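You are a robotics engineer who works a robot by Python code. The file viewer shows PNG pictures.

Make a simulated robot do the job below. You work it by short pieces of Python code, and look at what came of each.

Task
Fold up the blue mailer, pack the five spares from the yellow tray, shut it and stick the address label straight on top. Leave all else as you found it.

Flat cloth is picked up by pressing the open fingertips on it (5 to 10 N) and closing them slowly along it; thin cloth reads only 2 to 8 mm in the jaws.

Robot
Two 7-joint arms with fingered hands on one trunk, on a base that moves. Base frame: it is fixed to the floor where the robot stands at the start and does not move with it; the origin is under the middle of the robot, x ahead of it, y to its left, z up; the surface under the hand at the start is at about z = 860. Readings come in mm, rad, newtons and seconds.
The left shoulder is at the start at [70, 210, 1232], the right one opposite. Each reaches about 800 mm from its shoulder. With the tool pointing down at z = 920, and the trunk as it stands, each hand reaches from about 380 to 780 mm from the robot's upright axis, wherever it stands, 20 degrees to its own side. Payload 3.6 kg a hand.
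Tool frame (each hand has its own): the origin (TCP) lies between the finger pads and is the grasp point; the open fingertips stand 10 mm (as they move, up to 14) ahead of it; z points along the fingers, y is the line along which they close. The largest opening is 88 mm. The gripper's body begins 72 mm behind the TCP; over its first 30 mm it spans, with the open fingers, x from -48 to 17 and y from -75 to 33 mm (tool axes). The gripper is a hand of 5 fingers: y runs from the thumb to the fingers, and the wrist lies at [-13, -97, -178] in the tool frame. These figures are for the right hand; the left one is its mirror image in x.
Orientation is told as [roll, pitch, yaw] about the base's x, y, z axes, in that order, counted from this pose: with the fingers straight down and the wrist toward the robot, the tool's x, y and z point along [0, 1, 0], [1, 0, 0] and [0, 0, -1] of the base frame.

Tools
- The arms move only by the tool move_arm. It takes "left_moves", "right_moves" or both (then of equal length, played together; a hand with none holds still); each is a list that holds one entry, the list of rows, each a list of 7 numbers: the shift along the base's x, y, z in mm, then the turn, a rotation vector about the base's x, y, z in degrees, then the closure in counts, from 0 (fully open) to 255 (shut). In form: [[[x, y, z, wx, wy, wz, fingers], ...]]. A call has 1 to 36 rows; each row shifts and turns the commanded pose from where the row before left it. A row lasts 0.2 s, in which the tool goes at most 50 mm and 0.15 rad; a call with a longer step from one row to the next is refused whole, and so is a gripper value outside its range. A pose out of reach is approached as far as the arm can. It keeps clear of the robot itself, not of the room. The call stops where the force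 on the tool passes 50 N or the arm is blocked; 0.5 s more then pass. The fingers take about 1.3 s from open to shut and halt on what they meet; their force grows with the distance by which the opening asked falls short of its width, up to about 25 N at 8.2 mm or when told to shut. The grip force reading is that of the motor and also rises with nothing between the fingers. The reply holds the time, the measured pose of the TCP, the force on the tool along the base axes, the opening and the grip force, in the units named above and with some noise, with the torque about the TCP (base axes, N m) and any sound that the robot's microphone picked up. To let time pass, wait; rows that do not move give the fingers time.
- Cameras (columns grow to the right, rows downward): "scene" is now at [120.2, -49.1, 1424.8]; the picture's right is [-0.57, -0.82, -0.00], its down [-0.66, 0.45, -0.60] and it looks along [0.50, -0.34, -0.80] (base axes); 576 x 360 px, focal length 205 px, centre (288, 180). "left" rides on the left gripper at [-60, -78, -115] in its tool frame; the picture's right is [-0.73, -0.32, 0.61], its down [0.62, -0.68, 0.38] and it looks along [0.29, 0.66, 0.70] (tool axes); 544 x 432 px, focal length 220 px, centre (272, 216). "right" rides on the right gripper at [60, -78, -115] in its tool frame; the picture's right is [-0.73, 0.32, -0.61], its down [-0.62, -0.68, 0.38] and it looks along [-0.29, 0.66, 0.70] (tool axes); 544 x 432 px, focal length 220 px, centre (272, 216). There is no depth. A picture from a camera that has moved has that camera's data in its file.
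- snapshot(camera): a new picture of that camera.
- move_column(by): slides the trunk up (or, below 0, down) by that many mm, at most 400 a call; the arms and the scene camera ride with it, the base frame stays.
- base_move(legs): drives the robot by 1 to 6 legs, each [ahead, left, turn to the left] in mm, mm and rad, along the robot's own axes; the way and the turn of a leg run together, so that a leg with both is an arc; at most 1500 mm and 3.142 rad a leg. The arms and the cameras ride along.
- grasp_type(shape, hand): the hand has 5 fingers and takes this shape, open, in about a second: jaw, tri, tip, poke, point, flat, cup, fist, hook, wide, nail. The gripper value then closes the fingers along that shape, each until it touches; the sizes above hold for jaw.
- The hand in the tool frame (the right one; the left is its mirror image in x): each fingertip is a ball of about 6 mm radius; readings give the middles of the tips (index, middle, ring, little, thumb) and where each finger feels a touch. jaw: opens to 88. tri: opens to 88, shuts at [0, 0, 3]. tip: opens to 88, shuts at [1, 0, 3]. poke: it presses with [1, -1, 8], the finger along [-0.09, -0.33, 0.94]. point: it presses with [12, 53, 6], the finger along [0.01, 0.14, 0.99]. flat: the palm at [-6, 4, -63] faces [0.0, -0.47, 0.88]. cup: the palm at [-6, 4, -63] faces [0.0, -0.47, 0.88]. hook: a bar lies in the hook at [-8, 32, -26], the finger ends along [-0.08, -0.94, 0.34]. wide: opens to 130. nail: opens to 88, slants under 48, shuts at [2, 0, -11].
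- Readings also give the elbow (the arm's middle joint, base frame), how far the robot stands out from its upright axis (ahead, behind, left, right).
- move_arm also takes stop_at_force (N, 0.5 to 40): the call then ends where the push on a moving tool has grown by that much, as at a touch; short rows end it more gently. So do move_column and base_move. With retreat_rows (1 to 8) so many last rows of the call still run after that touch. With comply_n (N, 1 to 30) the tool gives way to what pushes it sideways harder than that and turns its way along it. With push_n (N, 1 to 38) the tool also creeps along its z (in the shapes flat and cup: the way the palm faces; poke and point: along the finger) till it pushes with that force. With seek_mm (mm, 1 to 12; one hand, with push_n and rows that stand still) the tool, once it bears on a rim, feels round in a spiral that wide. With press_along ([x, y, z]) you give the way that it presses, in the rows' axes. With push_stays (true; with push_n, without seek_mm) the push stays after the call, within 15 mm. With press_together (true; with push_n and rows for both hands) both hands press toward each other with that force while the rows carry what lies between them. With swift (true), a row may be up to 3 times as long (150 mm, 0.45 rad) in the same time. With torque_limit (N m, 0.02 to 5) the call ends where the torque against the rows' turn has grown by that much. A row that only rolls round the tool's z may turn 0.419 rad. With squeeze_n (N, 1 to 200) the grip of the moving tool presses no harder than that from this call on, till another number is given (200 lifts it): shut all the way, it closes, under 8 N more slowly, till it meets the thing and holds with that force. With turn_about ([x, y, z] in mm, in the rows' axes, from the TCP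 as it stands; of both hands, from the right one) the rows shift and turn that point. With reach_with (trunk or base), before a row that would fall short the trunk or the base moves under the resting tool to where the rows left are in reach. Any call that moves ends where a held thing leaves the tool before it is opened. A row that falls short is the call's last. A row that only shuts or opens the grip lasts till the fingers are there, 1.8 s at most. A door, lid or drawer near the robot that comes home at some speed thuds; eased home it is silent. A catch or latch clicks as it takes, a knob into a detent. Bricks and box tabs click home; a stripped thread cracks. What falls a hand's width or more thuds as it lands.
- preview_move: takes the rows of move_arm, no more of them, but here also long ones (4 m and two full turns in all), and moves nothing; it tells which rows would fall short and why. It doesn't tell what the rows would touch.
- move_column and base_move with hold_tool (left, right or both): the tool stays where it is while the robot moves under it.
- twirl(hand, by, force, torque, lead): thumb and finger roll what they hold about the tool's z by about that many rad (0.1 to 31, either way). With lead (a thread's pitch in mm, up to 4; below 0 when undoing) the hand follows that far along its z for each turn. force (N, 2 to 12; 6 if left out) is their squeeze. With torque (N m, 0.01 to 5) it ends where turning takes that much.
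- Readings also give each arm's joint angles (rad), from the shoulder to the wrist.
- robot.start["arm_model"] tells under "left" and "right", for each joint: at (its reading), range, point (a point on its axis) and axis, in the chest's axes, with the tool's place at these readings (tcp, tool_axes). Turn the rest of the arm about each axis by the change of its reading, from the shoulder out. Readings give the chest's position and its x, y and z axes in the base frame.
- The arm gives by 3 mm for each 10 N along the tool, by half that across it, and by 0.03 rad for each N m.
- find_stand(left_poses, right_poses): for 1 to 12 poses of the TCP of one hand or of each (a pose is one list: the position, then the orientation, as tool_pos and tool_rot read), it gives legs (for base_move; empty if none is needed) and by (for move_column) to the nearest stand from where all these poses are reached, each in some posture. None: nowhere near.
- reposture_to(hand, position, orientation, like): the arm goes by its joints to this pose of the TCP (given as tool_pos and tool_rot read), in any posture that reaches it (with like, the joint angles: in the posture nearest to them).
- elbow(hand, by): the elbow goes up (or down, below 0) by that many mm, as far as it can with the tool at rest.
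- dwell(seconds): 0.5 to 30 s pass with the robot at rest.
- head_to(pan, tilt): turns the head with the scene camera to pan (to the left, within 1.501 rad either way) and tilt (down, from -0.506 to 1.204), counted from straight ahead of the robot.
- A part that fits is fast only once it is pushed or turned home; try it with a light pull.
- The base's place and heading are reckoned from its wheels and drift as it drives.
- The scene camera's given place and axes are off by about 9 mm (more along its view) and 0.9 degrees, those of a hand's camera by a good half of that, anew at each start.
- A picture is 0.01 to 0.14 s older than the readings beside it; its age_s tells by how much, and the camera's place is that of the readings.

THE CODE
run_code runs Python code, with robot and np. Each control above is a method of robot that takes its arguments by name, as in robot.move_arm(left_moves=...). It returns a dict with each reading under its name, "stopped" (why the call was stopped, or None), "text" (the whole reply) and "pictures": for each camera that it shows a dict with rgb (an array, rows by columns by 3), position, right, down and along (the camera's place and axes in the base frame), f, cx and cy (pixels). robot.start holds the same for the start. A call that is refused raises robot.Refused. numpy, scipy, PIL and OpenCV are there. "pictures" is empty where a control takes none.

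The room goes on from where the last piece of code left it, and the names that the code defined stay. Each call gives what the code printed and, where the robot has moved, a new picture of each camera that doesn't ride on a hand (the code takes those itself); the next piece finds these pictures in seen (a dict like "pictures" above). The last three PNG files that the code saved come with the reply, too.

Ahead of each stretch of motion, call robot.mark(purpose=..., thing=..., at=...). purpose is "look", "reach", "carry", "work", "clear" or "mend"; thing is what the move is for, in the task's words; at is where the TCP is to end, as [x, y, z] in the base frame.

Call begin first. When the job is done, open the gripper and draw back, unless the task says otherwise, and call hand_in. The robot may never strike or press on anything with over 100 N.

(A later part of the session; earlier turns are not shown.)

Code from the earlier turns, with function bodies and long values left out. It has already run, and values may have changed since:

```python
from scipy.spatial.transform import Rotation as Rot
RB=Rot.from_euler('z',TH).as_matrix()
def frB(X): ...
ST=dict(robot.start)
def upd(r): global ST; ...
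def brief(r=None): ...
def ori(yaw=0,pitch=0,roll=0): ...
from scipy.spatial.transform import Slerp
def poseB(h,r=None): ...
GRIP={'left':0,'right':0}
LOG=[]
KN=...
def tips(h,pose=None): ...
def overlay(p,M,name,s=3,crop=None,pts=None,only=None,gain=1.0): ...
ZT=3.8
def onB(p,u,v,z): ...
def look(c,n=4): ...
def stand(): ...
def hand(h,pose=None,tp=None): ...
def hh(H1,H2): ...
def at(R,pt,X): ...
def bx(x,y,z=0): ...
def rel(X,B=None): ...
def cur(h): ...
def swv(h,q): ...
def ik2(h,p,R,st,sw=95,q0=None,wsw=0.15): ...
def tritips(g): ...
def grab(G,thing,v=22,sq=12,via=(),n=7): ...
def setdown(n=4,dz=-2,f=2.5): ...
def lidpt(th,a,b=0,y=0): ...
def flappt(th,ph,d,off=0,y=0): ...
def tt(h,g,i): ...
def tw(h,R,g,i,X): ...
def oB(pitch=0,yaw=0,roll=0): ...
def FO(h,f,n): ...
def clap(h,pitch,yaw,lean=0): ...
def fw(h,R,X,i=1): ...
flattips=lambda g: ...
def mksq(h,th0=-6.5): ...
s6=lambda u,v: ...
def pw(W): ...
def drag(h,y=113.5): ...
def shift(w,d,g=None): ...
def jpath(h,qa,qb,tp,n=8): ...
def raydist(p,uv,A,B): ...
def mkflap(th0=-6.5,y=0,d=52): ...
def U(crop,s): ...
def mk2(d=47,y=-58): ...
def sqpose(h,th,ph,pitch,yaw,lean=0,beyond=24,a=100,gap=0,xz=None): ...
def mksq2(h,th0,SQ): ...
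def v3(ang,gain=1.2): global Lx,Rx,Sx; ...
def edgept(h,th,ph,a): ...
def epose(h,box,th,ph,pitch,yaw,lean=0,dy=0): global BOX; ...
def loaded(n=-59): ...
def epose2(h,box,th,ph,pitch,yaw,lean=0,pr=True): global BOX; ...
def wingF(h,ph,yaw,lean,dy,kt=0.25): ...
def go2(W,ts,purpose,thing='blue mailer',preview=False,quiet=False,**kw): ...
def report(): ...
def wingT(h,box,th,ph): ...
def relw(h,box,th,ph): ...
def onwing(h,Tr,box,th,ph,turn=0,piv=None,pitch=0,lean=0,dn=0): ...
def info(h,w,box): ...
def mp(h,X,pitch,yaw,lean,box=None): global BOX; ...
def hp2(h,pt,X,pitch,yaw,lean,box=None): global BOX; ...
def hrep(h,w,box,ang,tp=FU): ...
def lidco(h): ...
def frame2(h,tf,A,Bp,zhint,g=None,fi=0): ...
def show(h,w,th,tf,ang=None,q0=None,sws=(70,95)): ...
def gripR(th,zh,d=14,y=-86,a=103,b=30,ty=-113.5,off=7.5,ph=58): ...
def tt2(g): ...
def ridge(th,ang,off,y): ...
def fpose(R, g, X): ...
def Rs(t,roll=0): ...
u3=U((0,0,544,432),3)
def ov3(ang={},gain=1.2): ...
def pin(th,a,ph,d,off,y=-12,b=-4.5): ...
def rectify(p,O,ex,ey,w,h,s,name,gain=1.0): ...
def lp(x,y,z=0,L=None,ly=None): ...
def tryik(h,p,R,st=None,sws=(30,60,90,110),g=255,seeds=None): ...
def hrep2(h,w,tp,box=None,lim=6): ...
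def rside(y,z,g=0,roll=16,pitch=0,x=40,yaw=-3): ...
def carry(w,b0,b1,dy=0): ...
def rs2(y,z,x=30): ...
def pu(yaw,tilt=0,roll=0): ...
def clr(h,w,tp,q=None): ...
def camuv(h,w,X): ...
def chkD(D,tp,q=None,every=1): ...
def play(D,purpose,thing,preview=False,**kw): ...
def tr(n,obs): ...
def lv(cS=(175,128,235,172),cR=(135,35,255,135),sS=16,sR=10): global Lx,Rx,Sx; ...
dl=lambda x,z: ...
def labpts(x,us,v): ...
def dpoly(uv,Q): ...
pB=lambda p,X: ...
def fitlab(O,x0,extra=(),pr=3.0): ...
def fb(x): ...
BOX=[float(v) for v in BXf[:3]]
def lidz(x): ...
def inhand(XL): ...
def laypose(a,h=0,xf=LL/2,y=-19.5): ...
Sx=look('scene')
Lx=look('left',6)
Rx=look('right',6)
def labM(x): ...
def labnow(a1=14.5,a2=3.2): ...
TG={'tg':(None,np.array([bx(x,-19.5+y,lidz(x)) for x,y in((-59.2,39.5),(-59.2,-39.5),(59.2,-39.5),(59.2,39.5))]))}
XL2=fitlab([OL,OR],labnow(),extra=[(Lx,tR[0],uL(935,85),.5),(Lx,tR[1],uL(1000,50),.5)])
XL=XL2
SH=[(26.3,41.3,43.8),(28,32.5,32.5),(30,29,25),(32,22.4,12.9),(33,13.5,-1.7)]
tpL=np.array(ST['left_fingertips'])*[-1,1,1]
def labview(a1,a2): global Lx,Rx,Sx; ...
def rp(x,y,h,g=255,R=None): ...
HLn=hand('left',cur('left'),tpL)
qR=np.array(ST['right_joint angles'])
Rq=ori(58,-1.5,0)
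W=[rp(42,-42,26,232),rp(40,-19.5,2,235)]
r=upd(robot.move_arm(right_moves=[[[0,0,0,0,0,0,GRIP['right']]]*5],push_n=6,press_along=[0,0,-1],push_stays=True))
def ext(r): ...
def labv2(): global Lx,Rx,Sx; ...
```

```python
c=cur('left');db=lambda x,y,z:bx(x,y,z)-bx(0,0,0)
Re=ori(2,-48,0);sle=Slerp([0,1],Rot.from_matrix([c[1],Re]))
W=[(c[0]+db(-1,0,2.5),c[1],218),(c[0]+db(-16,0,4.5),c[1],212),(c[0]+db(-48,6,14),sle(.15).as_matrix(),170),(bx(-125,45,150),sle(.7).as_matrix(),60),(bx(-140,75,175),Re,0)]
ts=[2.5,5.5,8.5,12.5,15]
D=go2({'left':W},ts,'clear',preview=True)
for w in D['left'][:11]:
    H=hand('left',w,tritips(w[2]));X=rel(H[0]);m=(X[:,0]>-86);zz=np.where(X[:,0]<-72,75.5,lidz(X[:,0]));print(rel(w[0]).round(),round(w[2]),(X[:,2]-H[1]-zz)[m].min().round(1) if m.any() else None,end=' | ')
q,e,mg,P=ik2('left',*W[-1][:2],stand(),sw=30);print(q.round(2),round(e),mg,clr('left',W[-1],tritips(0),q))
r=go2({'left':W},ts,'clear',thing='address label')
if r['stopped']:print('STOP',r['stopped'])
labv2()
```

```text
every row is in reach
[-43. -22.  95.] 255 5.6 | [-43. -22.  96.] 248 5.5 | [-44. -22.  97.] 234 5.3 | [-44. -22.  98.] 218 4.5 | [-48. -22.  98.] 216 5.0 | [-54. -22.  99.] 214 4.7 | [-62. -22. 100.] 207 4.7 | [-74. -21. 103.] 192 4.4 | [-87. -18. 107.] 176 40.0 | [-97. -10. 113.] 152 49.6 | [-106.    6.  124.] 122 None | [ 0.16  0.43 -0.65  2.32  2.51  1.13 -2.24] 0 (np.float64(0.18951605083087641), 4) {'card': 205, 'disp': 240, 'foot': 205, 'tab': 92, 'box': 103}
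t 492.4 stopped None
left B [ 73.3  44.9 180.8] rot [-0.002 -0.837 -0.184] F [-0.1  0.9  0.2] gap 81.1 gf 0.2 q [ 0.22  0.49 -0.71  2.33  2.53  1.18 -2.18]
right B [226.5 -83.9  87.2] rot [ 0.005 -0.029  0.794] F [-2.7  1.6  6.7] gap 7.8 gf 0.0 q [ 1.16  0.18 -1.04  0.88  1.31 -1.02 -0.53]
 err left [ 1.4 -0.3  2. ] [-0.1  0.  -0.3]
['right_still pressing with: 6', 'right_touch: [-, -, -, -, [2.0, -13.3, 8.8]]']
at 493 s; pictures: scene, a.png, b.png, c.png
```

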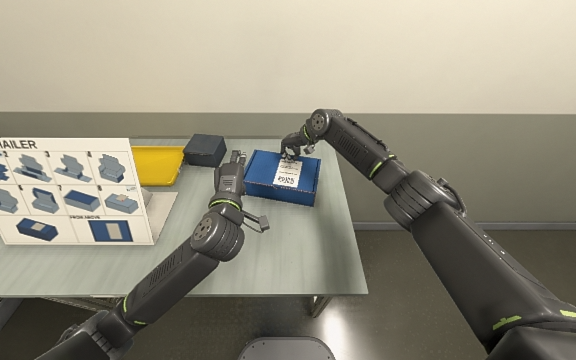

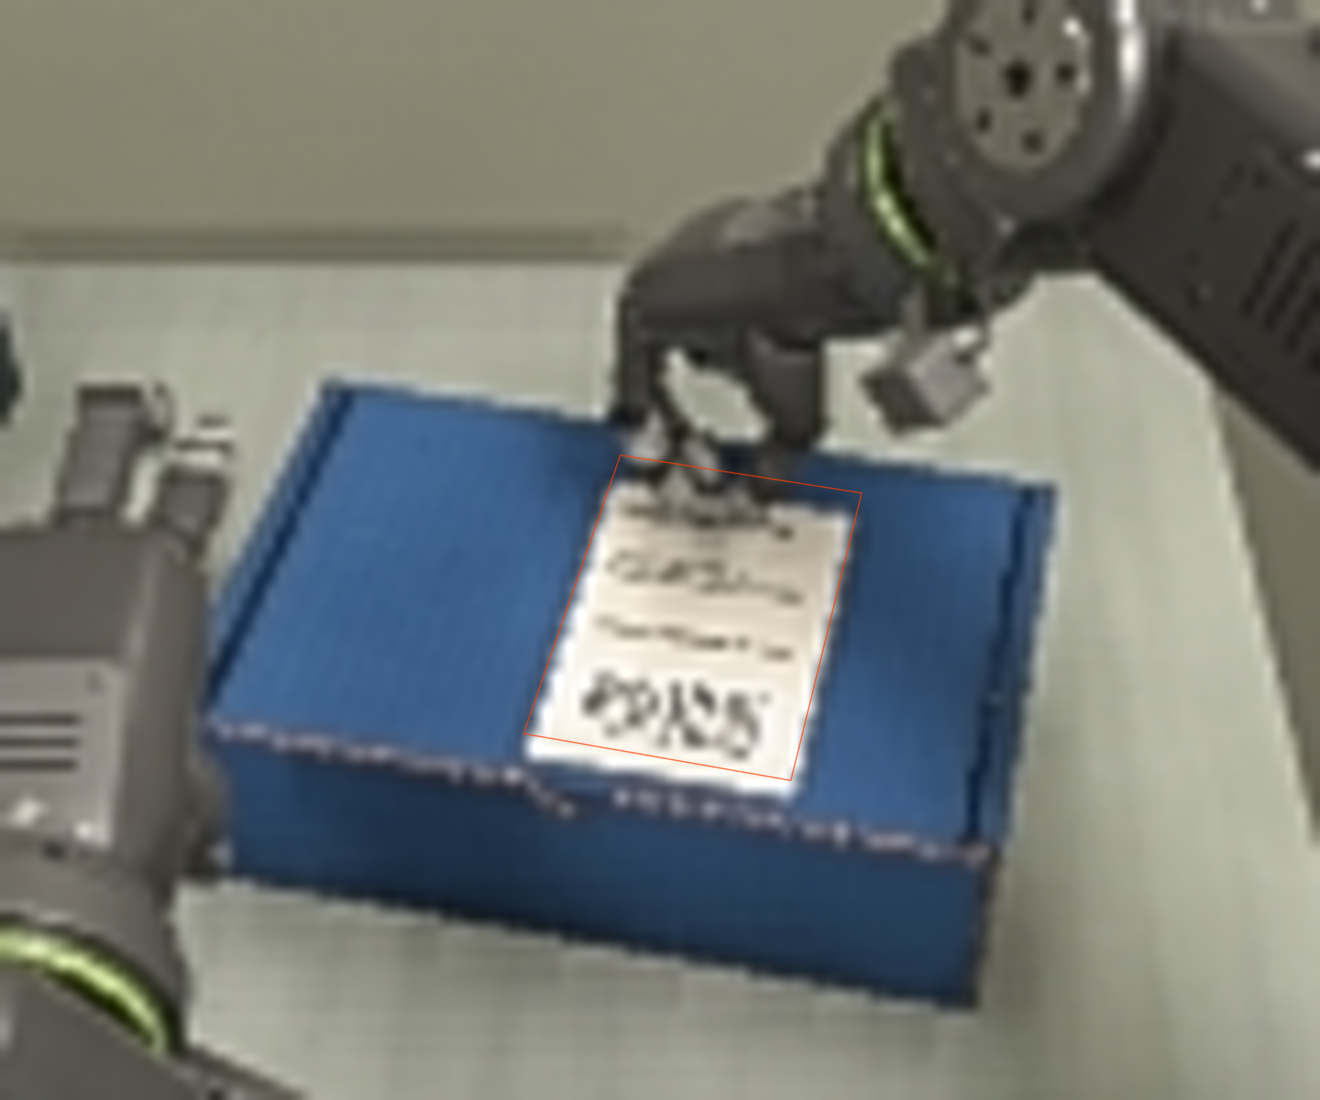

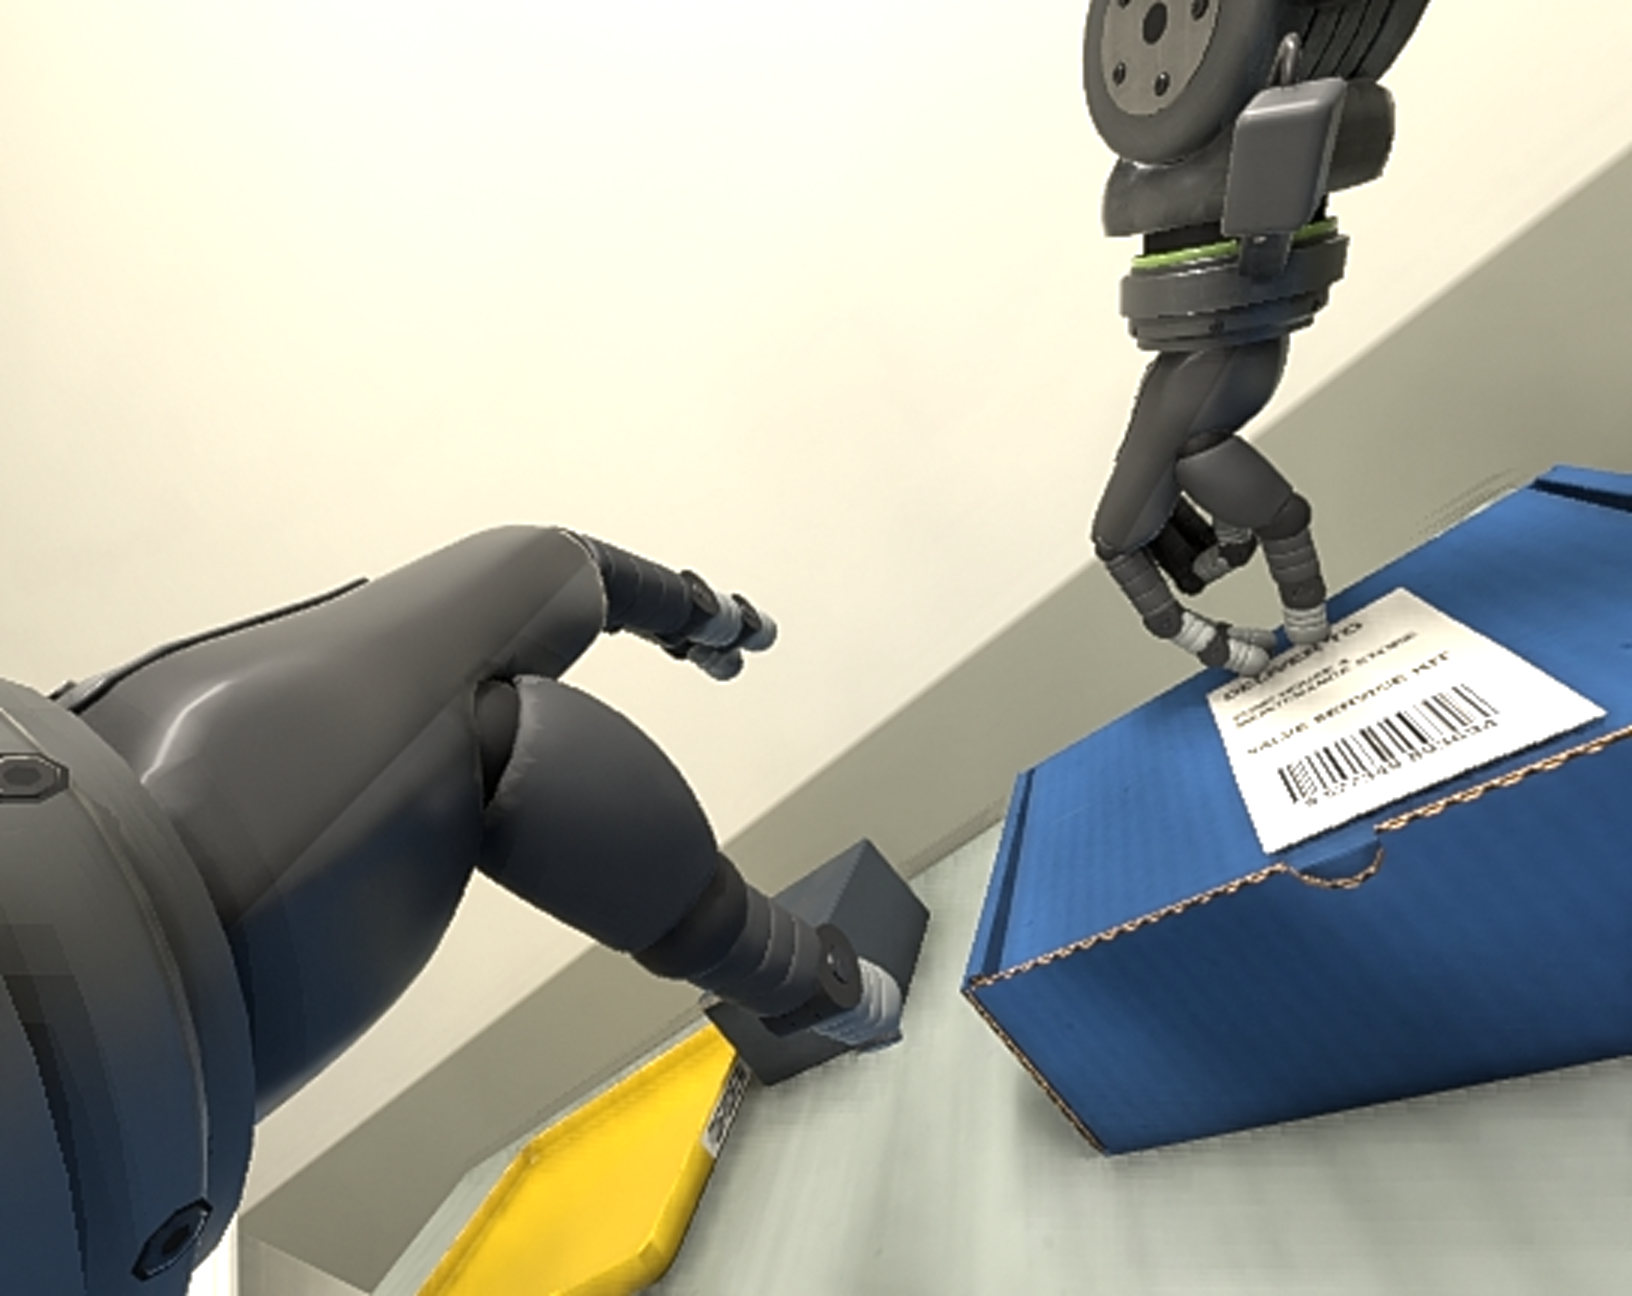

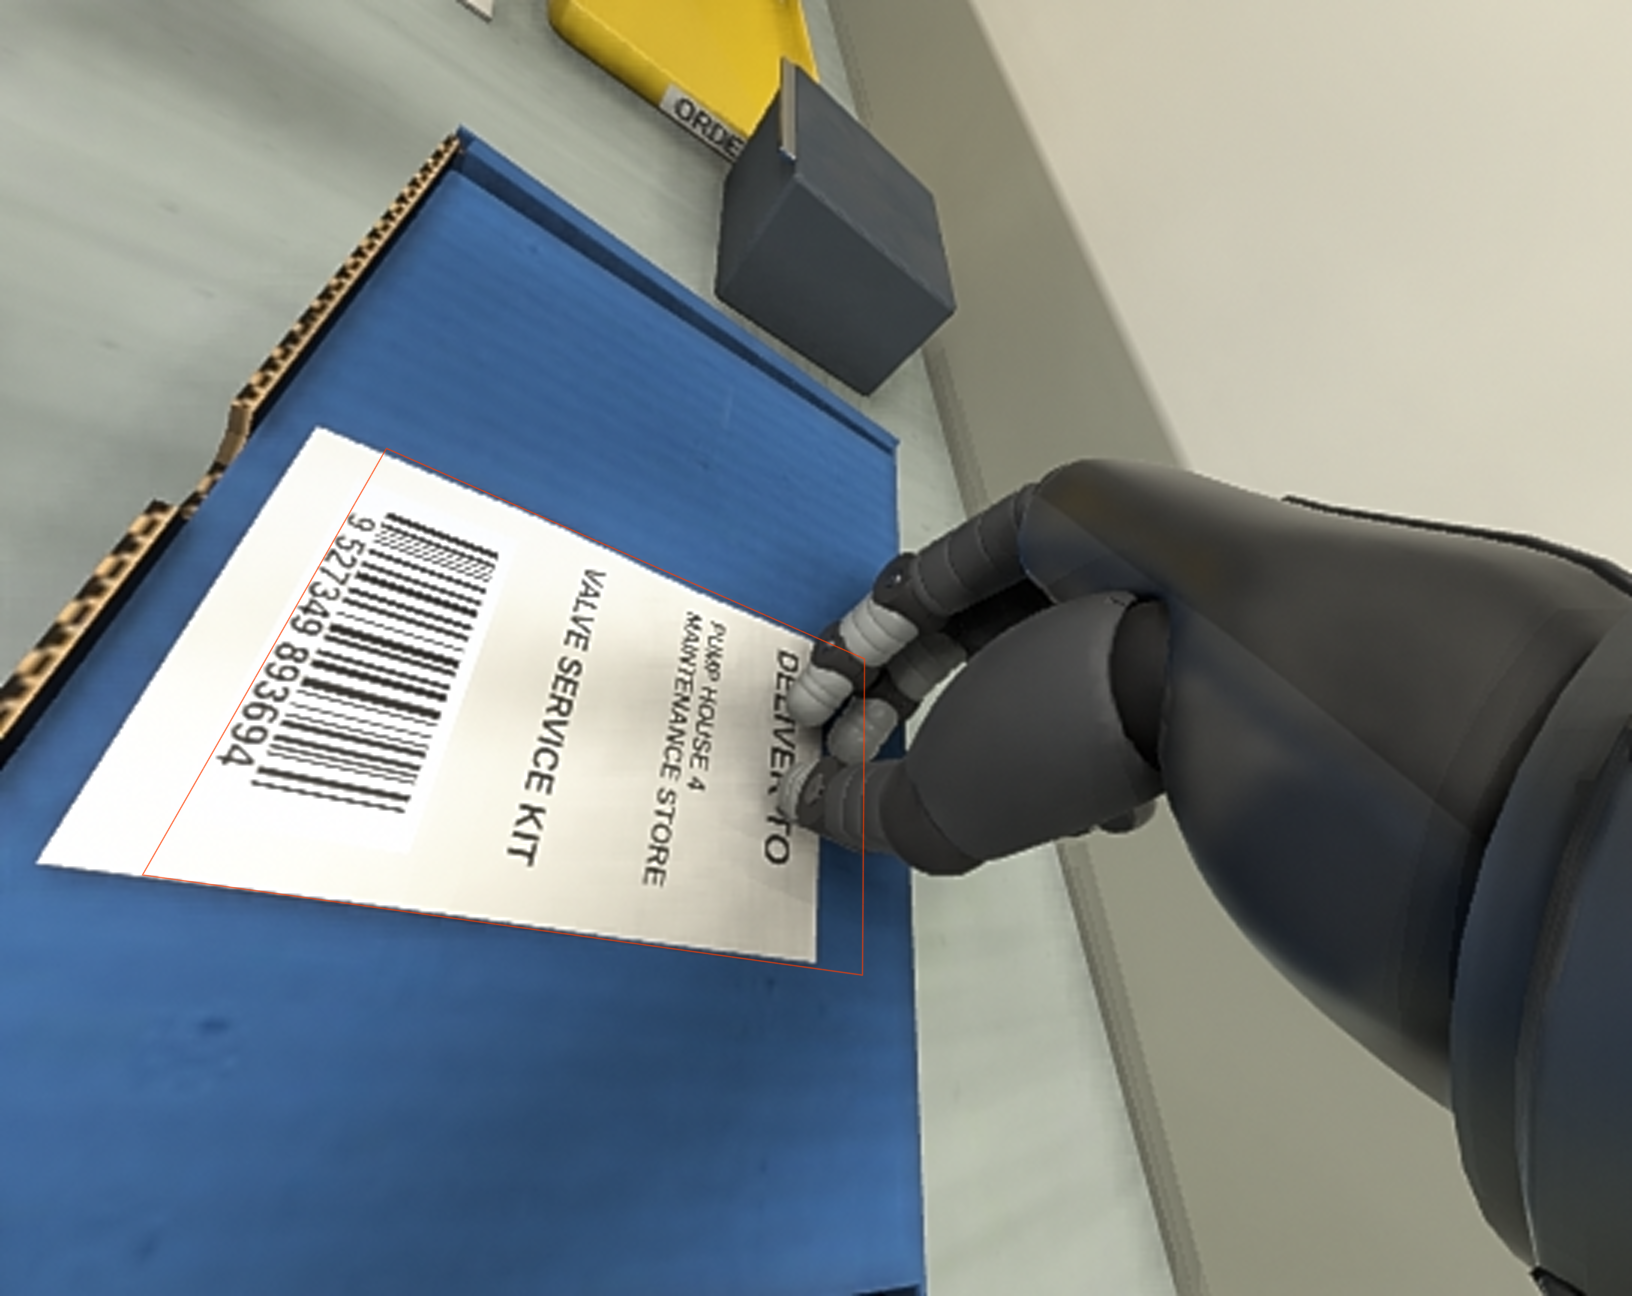

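```python
def onlid(p,uv,dz=0.5):
    X=rel(onB(p,*uv,76))
    for _ in range(3):X=rel(onB(p,*uv,lidz(X[0])+ZT+dz))
    return X
for n,uv in(('NL',(318,427)),('NR',(36,862)),('FR',(815,963)),('Ledge',(800,637))):print(n,onlid(Rx,u3(*uv)).round(1))
for n,uv in(('lidFL',(455,170)),('lid front',(0,770)),('lid front2',(188,517)),('lidBL',(896,452)),('lidBR',(926,1290))):print(n,onlid(Rx,u3(*uv),0).round(1))
for n,uv in(('NL',(1266,853)),('NR',(1607,713)),('FR',(1401,587)),('FL',(1207,696))):print('L',n,onlid(Lx,u3(*uv)).round(1))
ex=Rot.from_euler('z',BOX[2],degrees=True).apply([0,-1,0]);ey=Rot.from_euler('z',BOX[2],degrees=True).apply([-1,0,-0.03])
rectify(Rx,bx(95,135,lidz(75)+0.6),ex,ey,270,190,5,'a.png');rectify(Lx,bx(95,135,lidz(75)+0.6),ex,ey,270,190,5,'b.png')
```

```text
NL [-69.5  17.8  70.9]
NR [-68.8 -59.3  70.9]
FR [ 46.2 -58.   74.3]
Ledge [37.1 17.6 74.1]
lidFL [-75.5 110.7  70.2]
lid front [-76.7 -49.7  70.2]
lid front2 [-76.8  -8.2  70.2]
lidBL [ 73.3 113.5  74.7]
lidBR [  74.8 -109.7   74.7]
L NL [-68.6  15.3  70.9]
L NR [-66.8 -61.8  70.9]
L FR [ 46.1 -58.7  74.3]
L FL [42.9 17.7 74.2]
at 493 s; pictures: a.png, b.png
```

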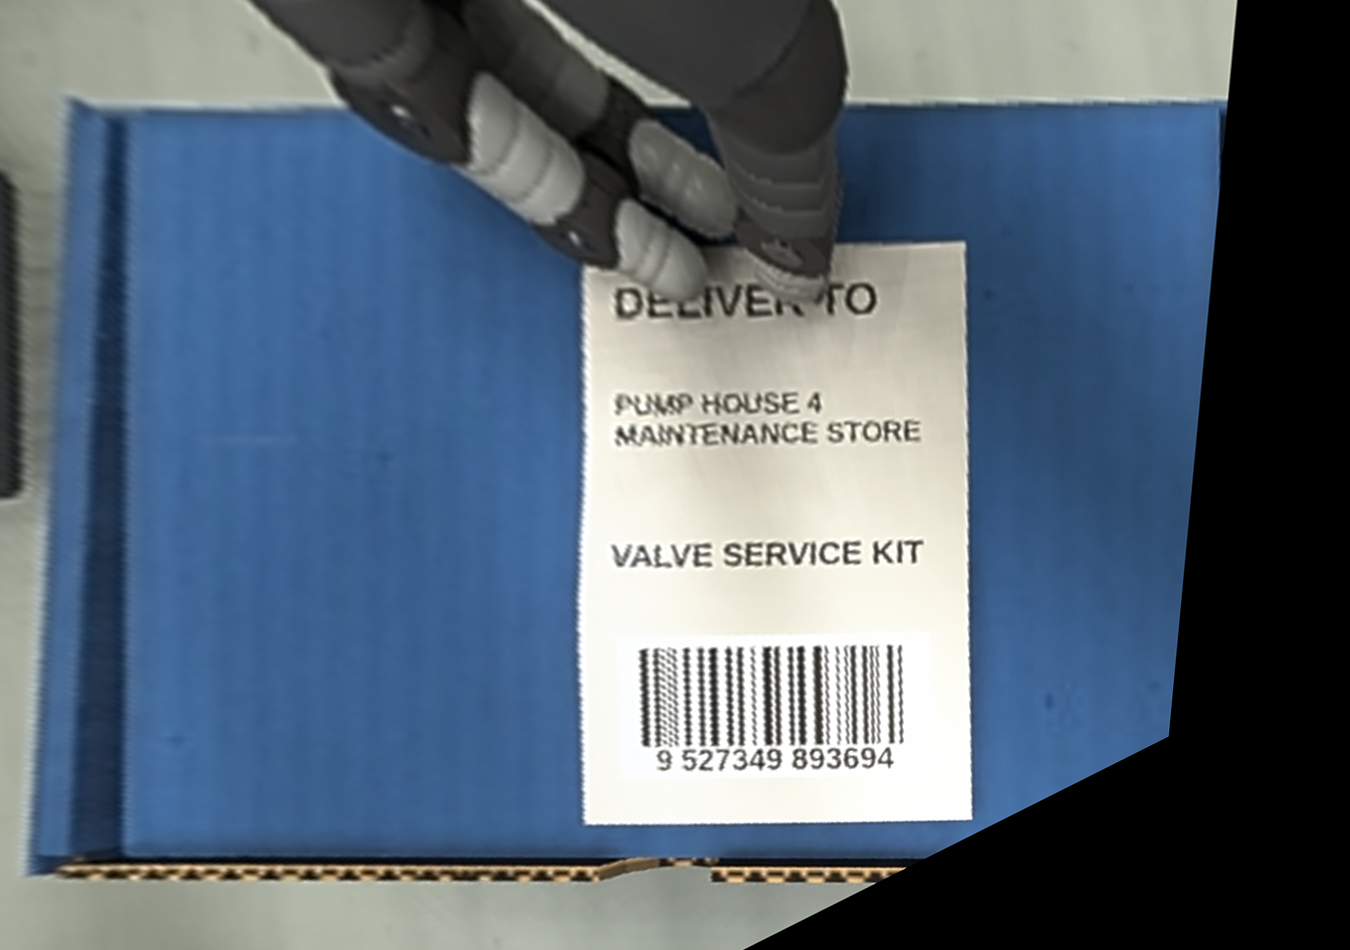

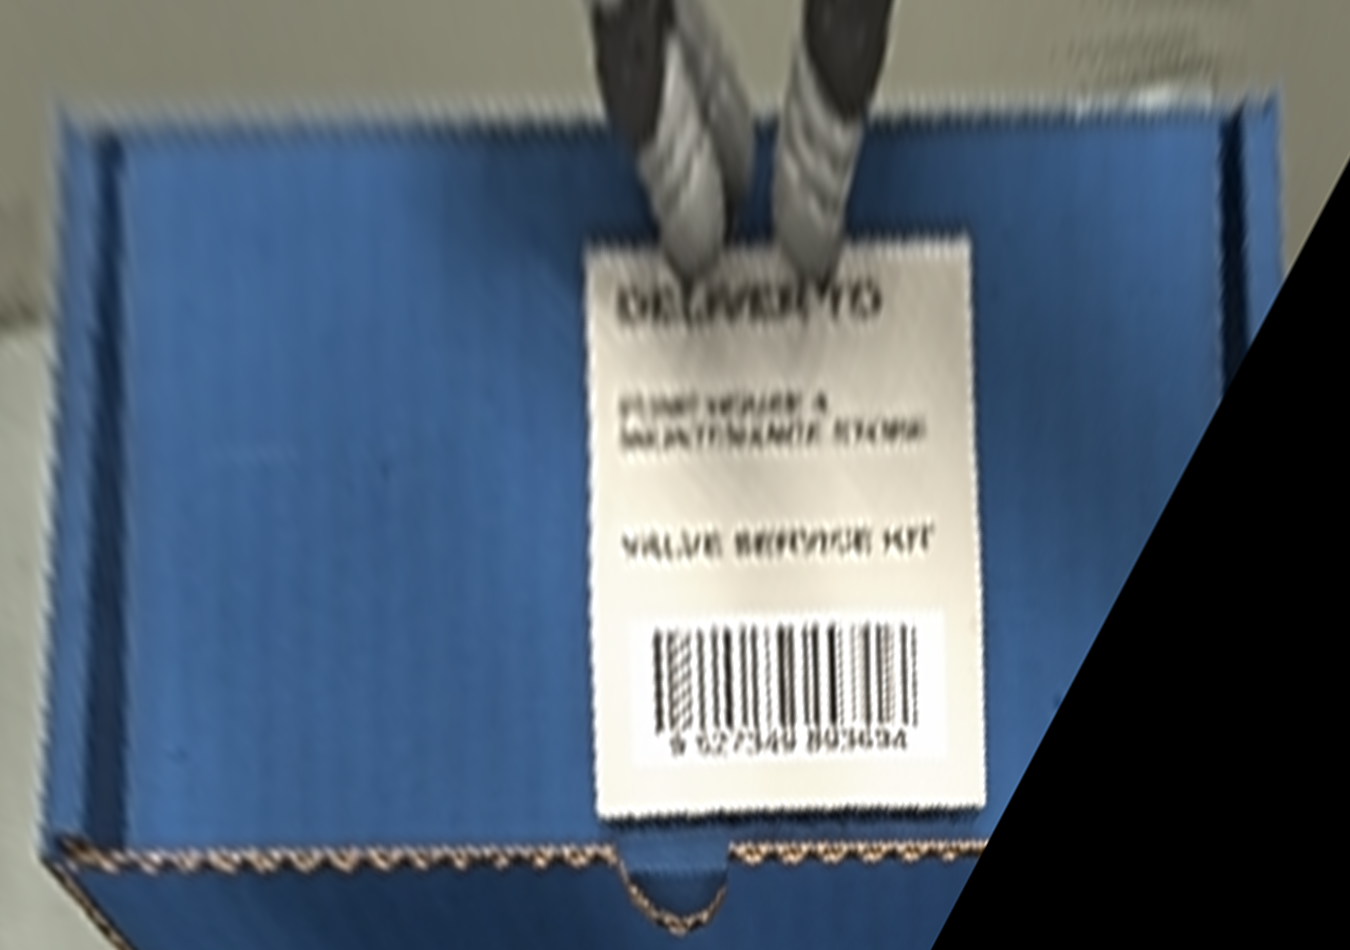

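```python
Rq=ori(58,2.5,0)
W=[rp(34,-20.5,9,235),rp(-15,-20.5,13,235),rp(-52,-20.5,8,235),rp(-55,-20.5,1,235)]
r=go2({'right':W},[2,4.5,7,9],'reach',thing='address label')
def wipe(dx,dy,n,F,still0=0,still1=0,g1=None,**kw):
    e=np.ones(n)
    if n>3:e[0]=e[-1]=0.5
    e/=e.sum();d=RB@(db(dx,dy,dx*0.03));g0=GRIP['right'];g1=g0 if g1 is None else g1;gs=g0+(g1-g0)*np.cumsum(e)
    rows=[[0,0,0,0,0,0,g0]]*still0+[[float(v) for v in d*k]+[0,0,0,int(round(g))] for k,g in zip(e,gs)]+[[0,0,0,0,0,0,int(g1)]]*still1
    robot.mark(purpose='work',thing='address label',at=[float(x) for x in frB(poseB('right')[0])+d])
    r=upd(robot.move_arm(right_moves=[rows],push_n=F,press_along=[0,0,-1],**kw));LOG.append(r);GRIP['right']=int(g1);brief(r);ext(r);print(rel(tips('right'))[[0,1,4]].round(1).tolist());return r
print(RB.round(3),frB([1,0,0])-frB([0,0,0]))
r=wipe(24,0,4,8,still0=6)
def top():
    global Sx,Lx,Rx
    Sx=look('scene');Lx=look('left',3);Rx=look('right',3)
    rectify(Rx,bx(95,135,lidz(75)+0.6),ex,ey,270,190,5,'a.png');rectify(Lx,bx(95,135,lidz(75)+0.6),ex,ey,270,190,5,'b.png');overlay(Lx,None,'c.png',7,(370,170,544,320))
top()
```

```text
t 495.8 stopped None
left B [ 72.6  43.6 180.4] rot [-0.001 -0.837 -0.184] F [ 0.  -0.6  0.5] gap 81.7 gf 0.0 q [ 0.22  0.49 -0.71  2.33  2.52  1.18 -2.18]
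right B [134.1 -66.8  85. ] rot [-0.009  0.04   0.801] F [0.9 0.4 6.1] gap 8.3 gf 0.0 q [ 1.05  0.36 -1.13  1.44  1.1  -1.12 -0.11]
 err right [ 0.2 -0.7  0.2] [-0.1 -0.5  0.2]
['right_touch: [[4.3, 10.6, 9.5], -, -, -, -]']
[[ 0.977  0.213  0.   ]
 [-0.213  0.977 -0.   ]
 [-0.     0.     1.   ]] [ 0.97704557 -0.21303039  0.        ]
t 498.5 stopped None
left B [ 72.1  43.6 180.7] rot [-0.001 -0.837 -0.184] F [-0.7 -0.1 -0.2] gap 81.7 gf 0.2 q [ 0.22  0.49 -0.71  2.33  2.52  1.18 -2.18]
right B [157.  -72.3  84. ] rot [-0.004  0.038  0.803] F [-3.6  0.4  8.2] gap 8.2 gf 0.1 q [ 1.08  0.32 -1.11  1.31  1.15 -1.11 -0.2 ]
['right_touch: [[3.9, 11.0, 10.5], [-10.5, 8.6, 9.7], -, -, -]']
[[-34.8, -9.5, 76.7], [-19.3, -14.3, 77.2], [-34.0, -29.8, 78.0]]
at 500 s; pictures: scene, a.png, b.png, c.png
```

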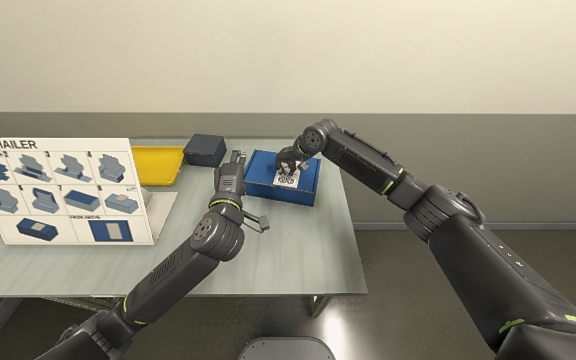

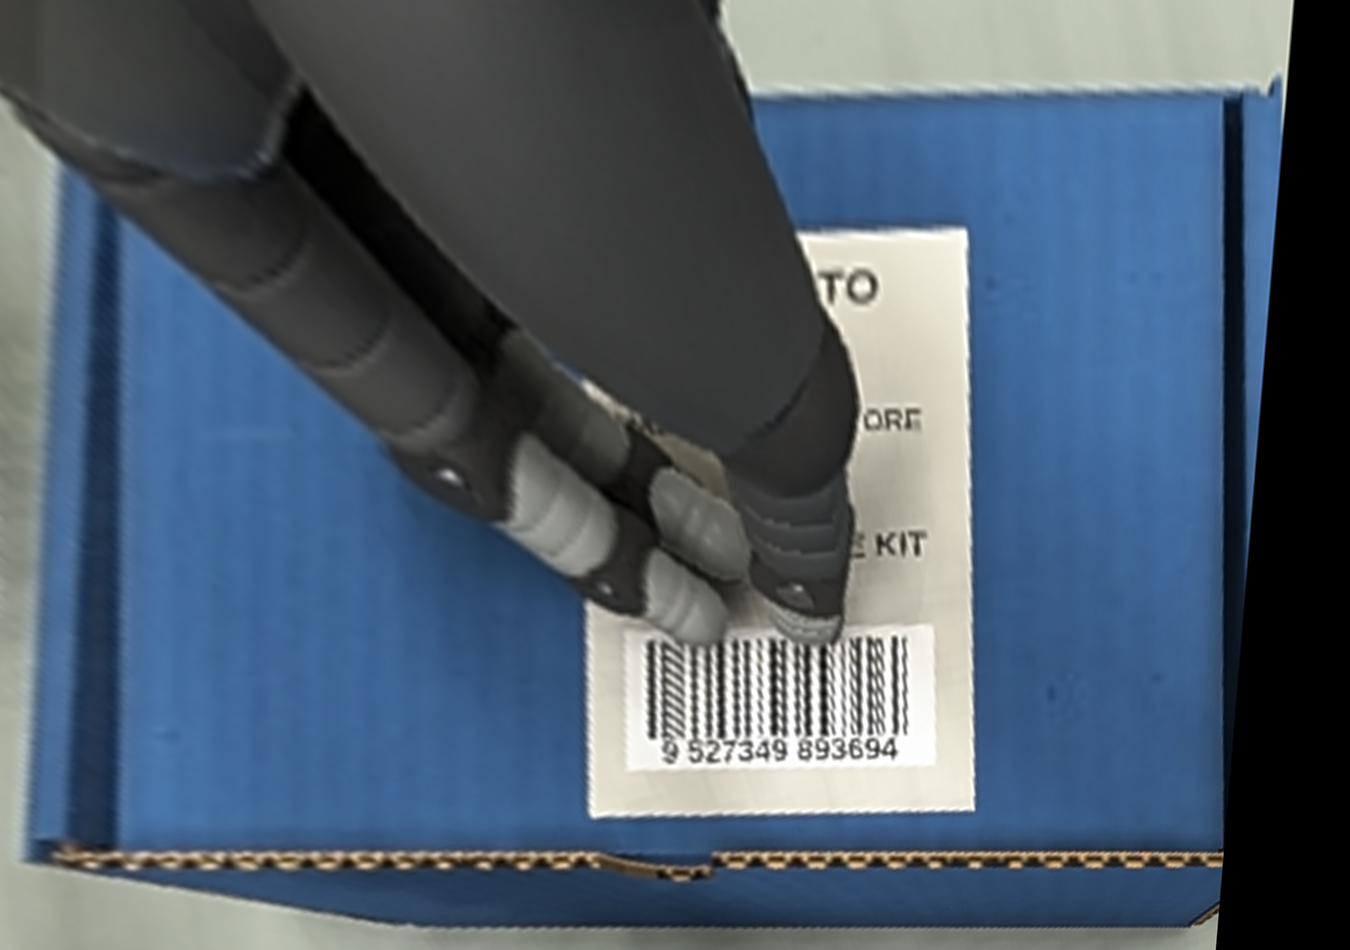

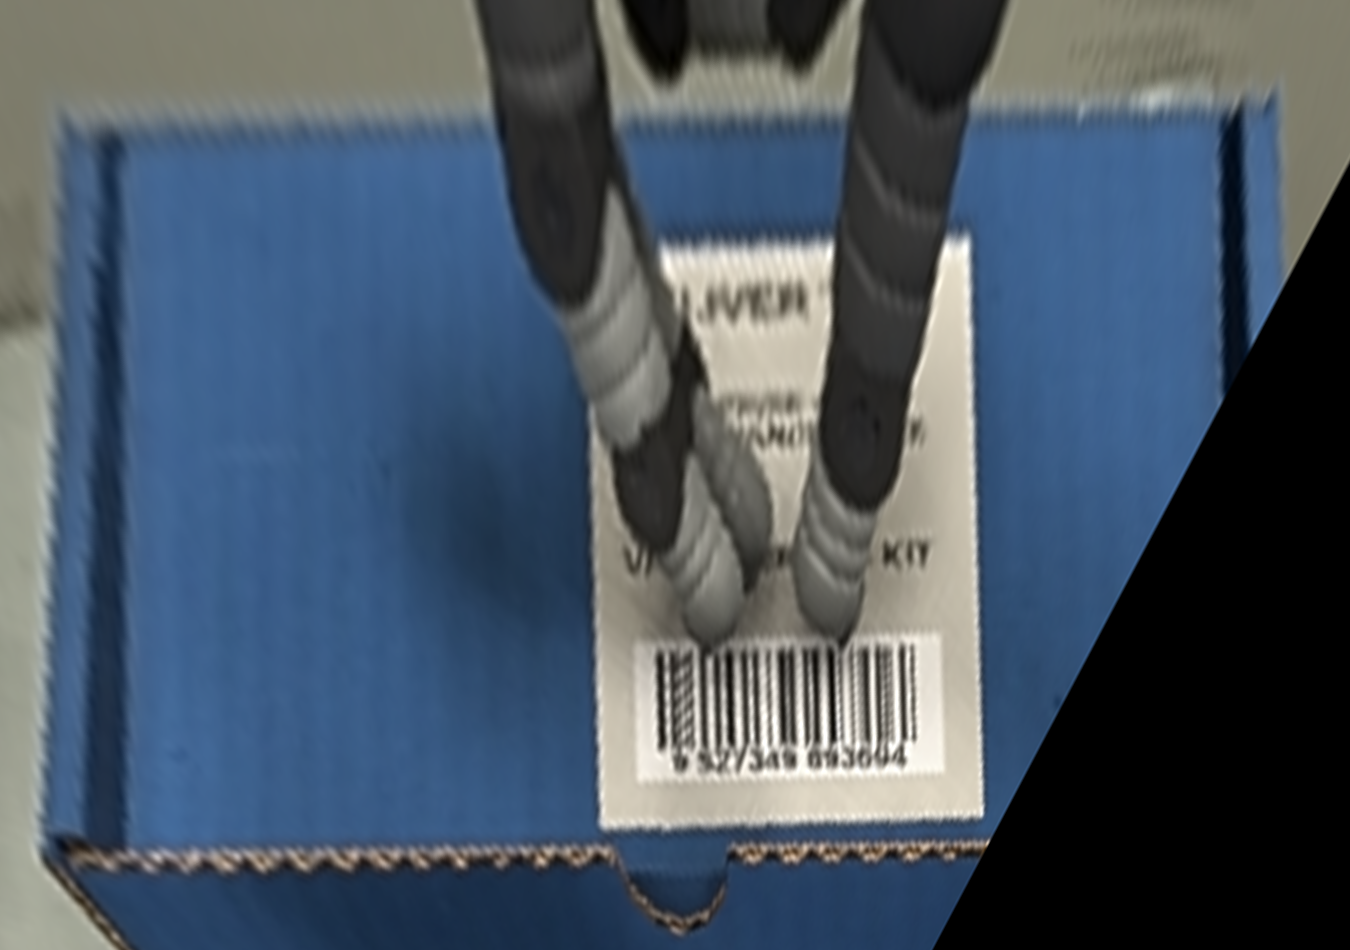

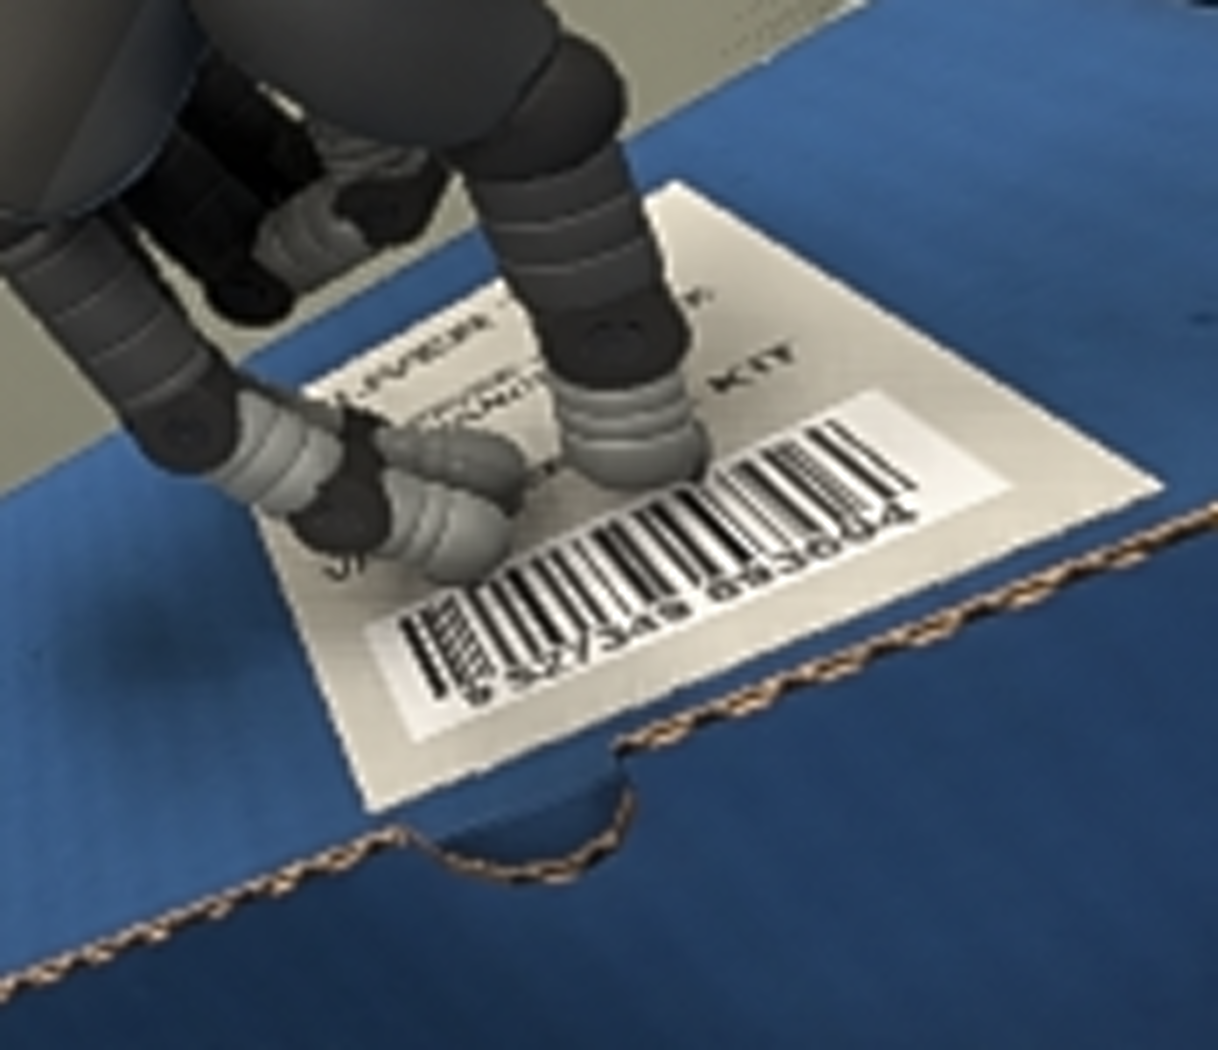

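```python
c=cur('right');h0=float(rel(c[0])[2]-rel(rp(rel(c[0])[0],-20.5,0,235)[0])[2]);print(h0,rel(c[0]),rel(rp(-31,-20.5,0,235)[0]))
R2=ori(72,-0.3,0)
W=[rp(32,-20.5,h0,235),rp(37,-20.5,h0,122,R2),rp(35,-20.5,h0,122,R2),rp(-59,-20.5,h0,122,R2),rp(-59,-20.5,h0,122,R2)]
ts=[8,13,14.5,26,28]
for w in W:print(rel(tritips(w[2])@w[1].T+w[0])[[0,1,4]].round(1).tolist())
D=go2({'right':W},ts,'work',preview=True)
print(min(hh(hand('right',w,tritips(w[2])),hand('left',cur('left'),tritips(0))) for w in D['right']))
```

```text
-0.5135206063205828 [-31.12950942 -20.80117533  80.2       ] [-31.03214816 -19.83489771  80.71740589]
[[29.4, -9.1, 78.7], [41.6, -13.4, 78.6], [28.5, -29.7, 79.7]]
[[33.4, 8.8, 79.2], [46.4, 7.9, 78.7], [34.1, -49.3, 79.7]]
[[31.4, 8.8, 79.2], [44.4, 7.9, 78.7], [32.1, -49.3, 79.7]]
[[-62.6, 8.8, 76.4], [-49.6, 7.9, 75.8], [-61.9, -49.3, 76.8]]
[[-62.6, 8.8, 76.4], [-49.6, 7.9, 75.8], [-61.9, -49.3, 76.8]]
every row is in reach
(99, 'index', 'index')
at 502 s; pictures: scene
```

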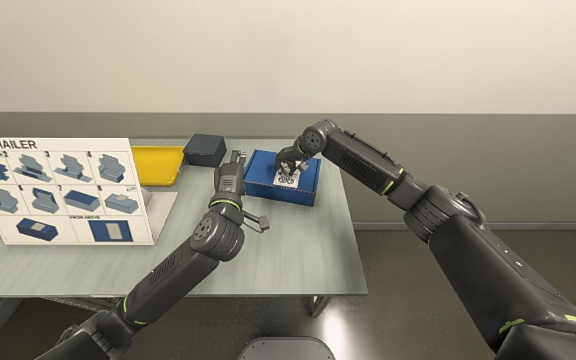

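```python
r=go2({'right':W},ts,'work',thing='address label',push_n=9,press_along=[0,0,-1])
print(rel(tips('right'))[[0,1,4]].round(1).tolist())
top()
```

```text
t 508.0 stopped None
left B [ 72.5  43.4 180.6] rot [-0.001 -0.837 -0.184] F [-0.6  1.  -0.8] gap 81.7 gf 0.1 q [ 0.22  0.49 -0.71  2.33  2.52  1.18 -2.18]
right B [131.1 -65.   84.2] rot [-0.005 -0.005  1.041] F [ 1.7 -0.7  7.9] gap 44.5 gf 0.0 q [ 1.01  0.33 -1.03  1.36  1.25 -1.16 -0.47]
 err right [1.4 0.5 1.5] [-0.1 -0.3 -0.1]
['left_mean force: [-0.06, 0.1, -0.18]', 'right_mean force: [1.98, -1.12, 8.44]', 'right_touch: [-, [-10.6, 29.3, 10.7], -, -, [2.2, -30.7, 10.0]]']
[[-63.2, 10.3, 77.1], [-48.6, 9.0, 77.7], [-62.1, -46.7, 77.7]]
at 509 s; pictures: scene, a.png, b.png, c.png
```

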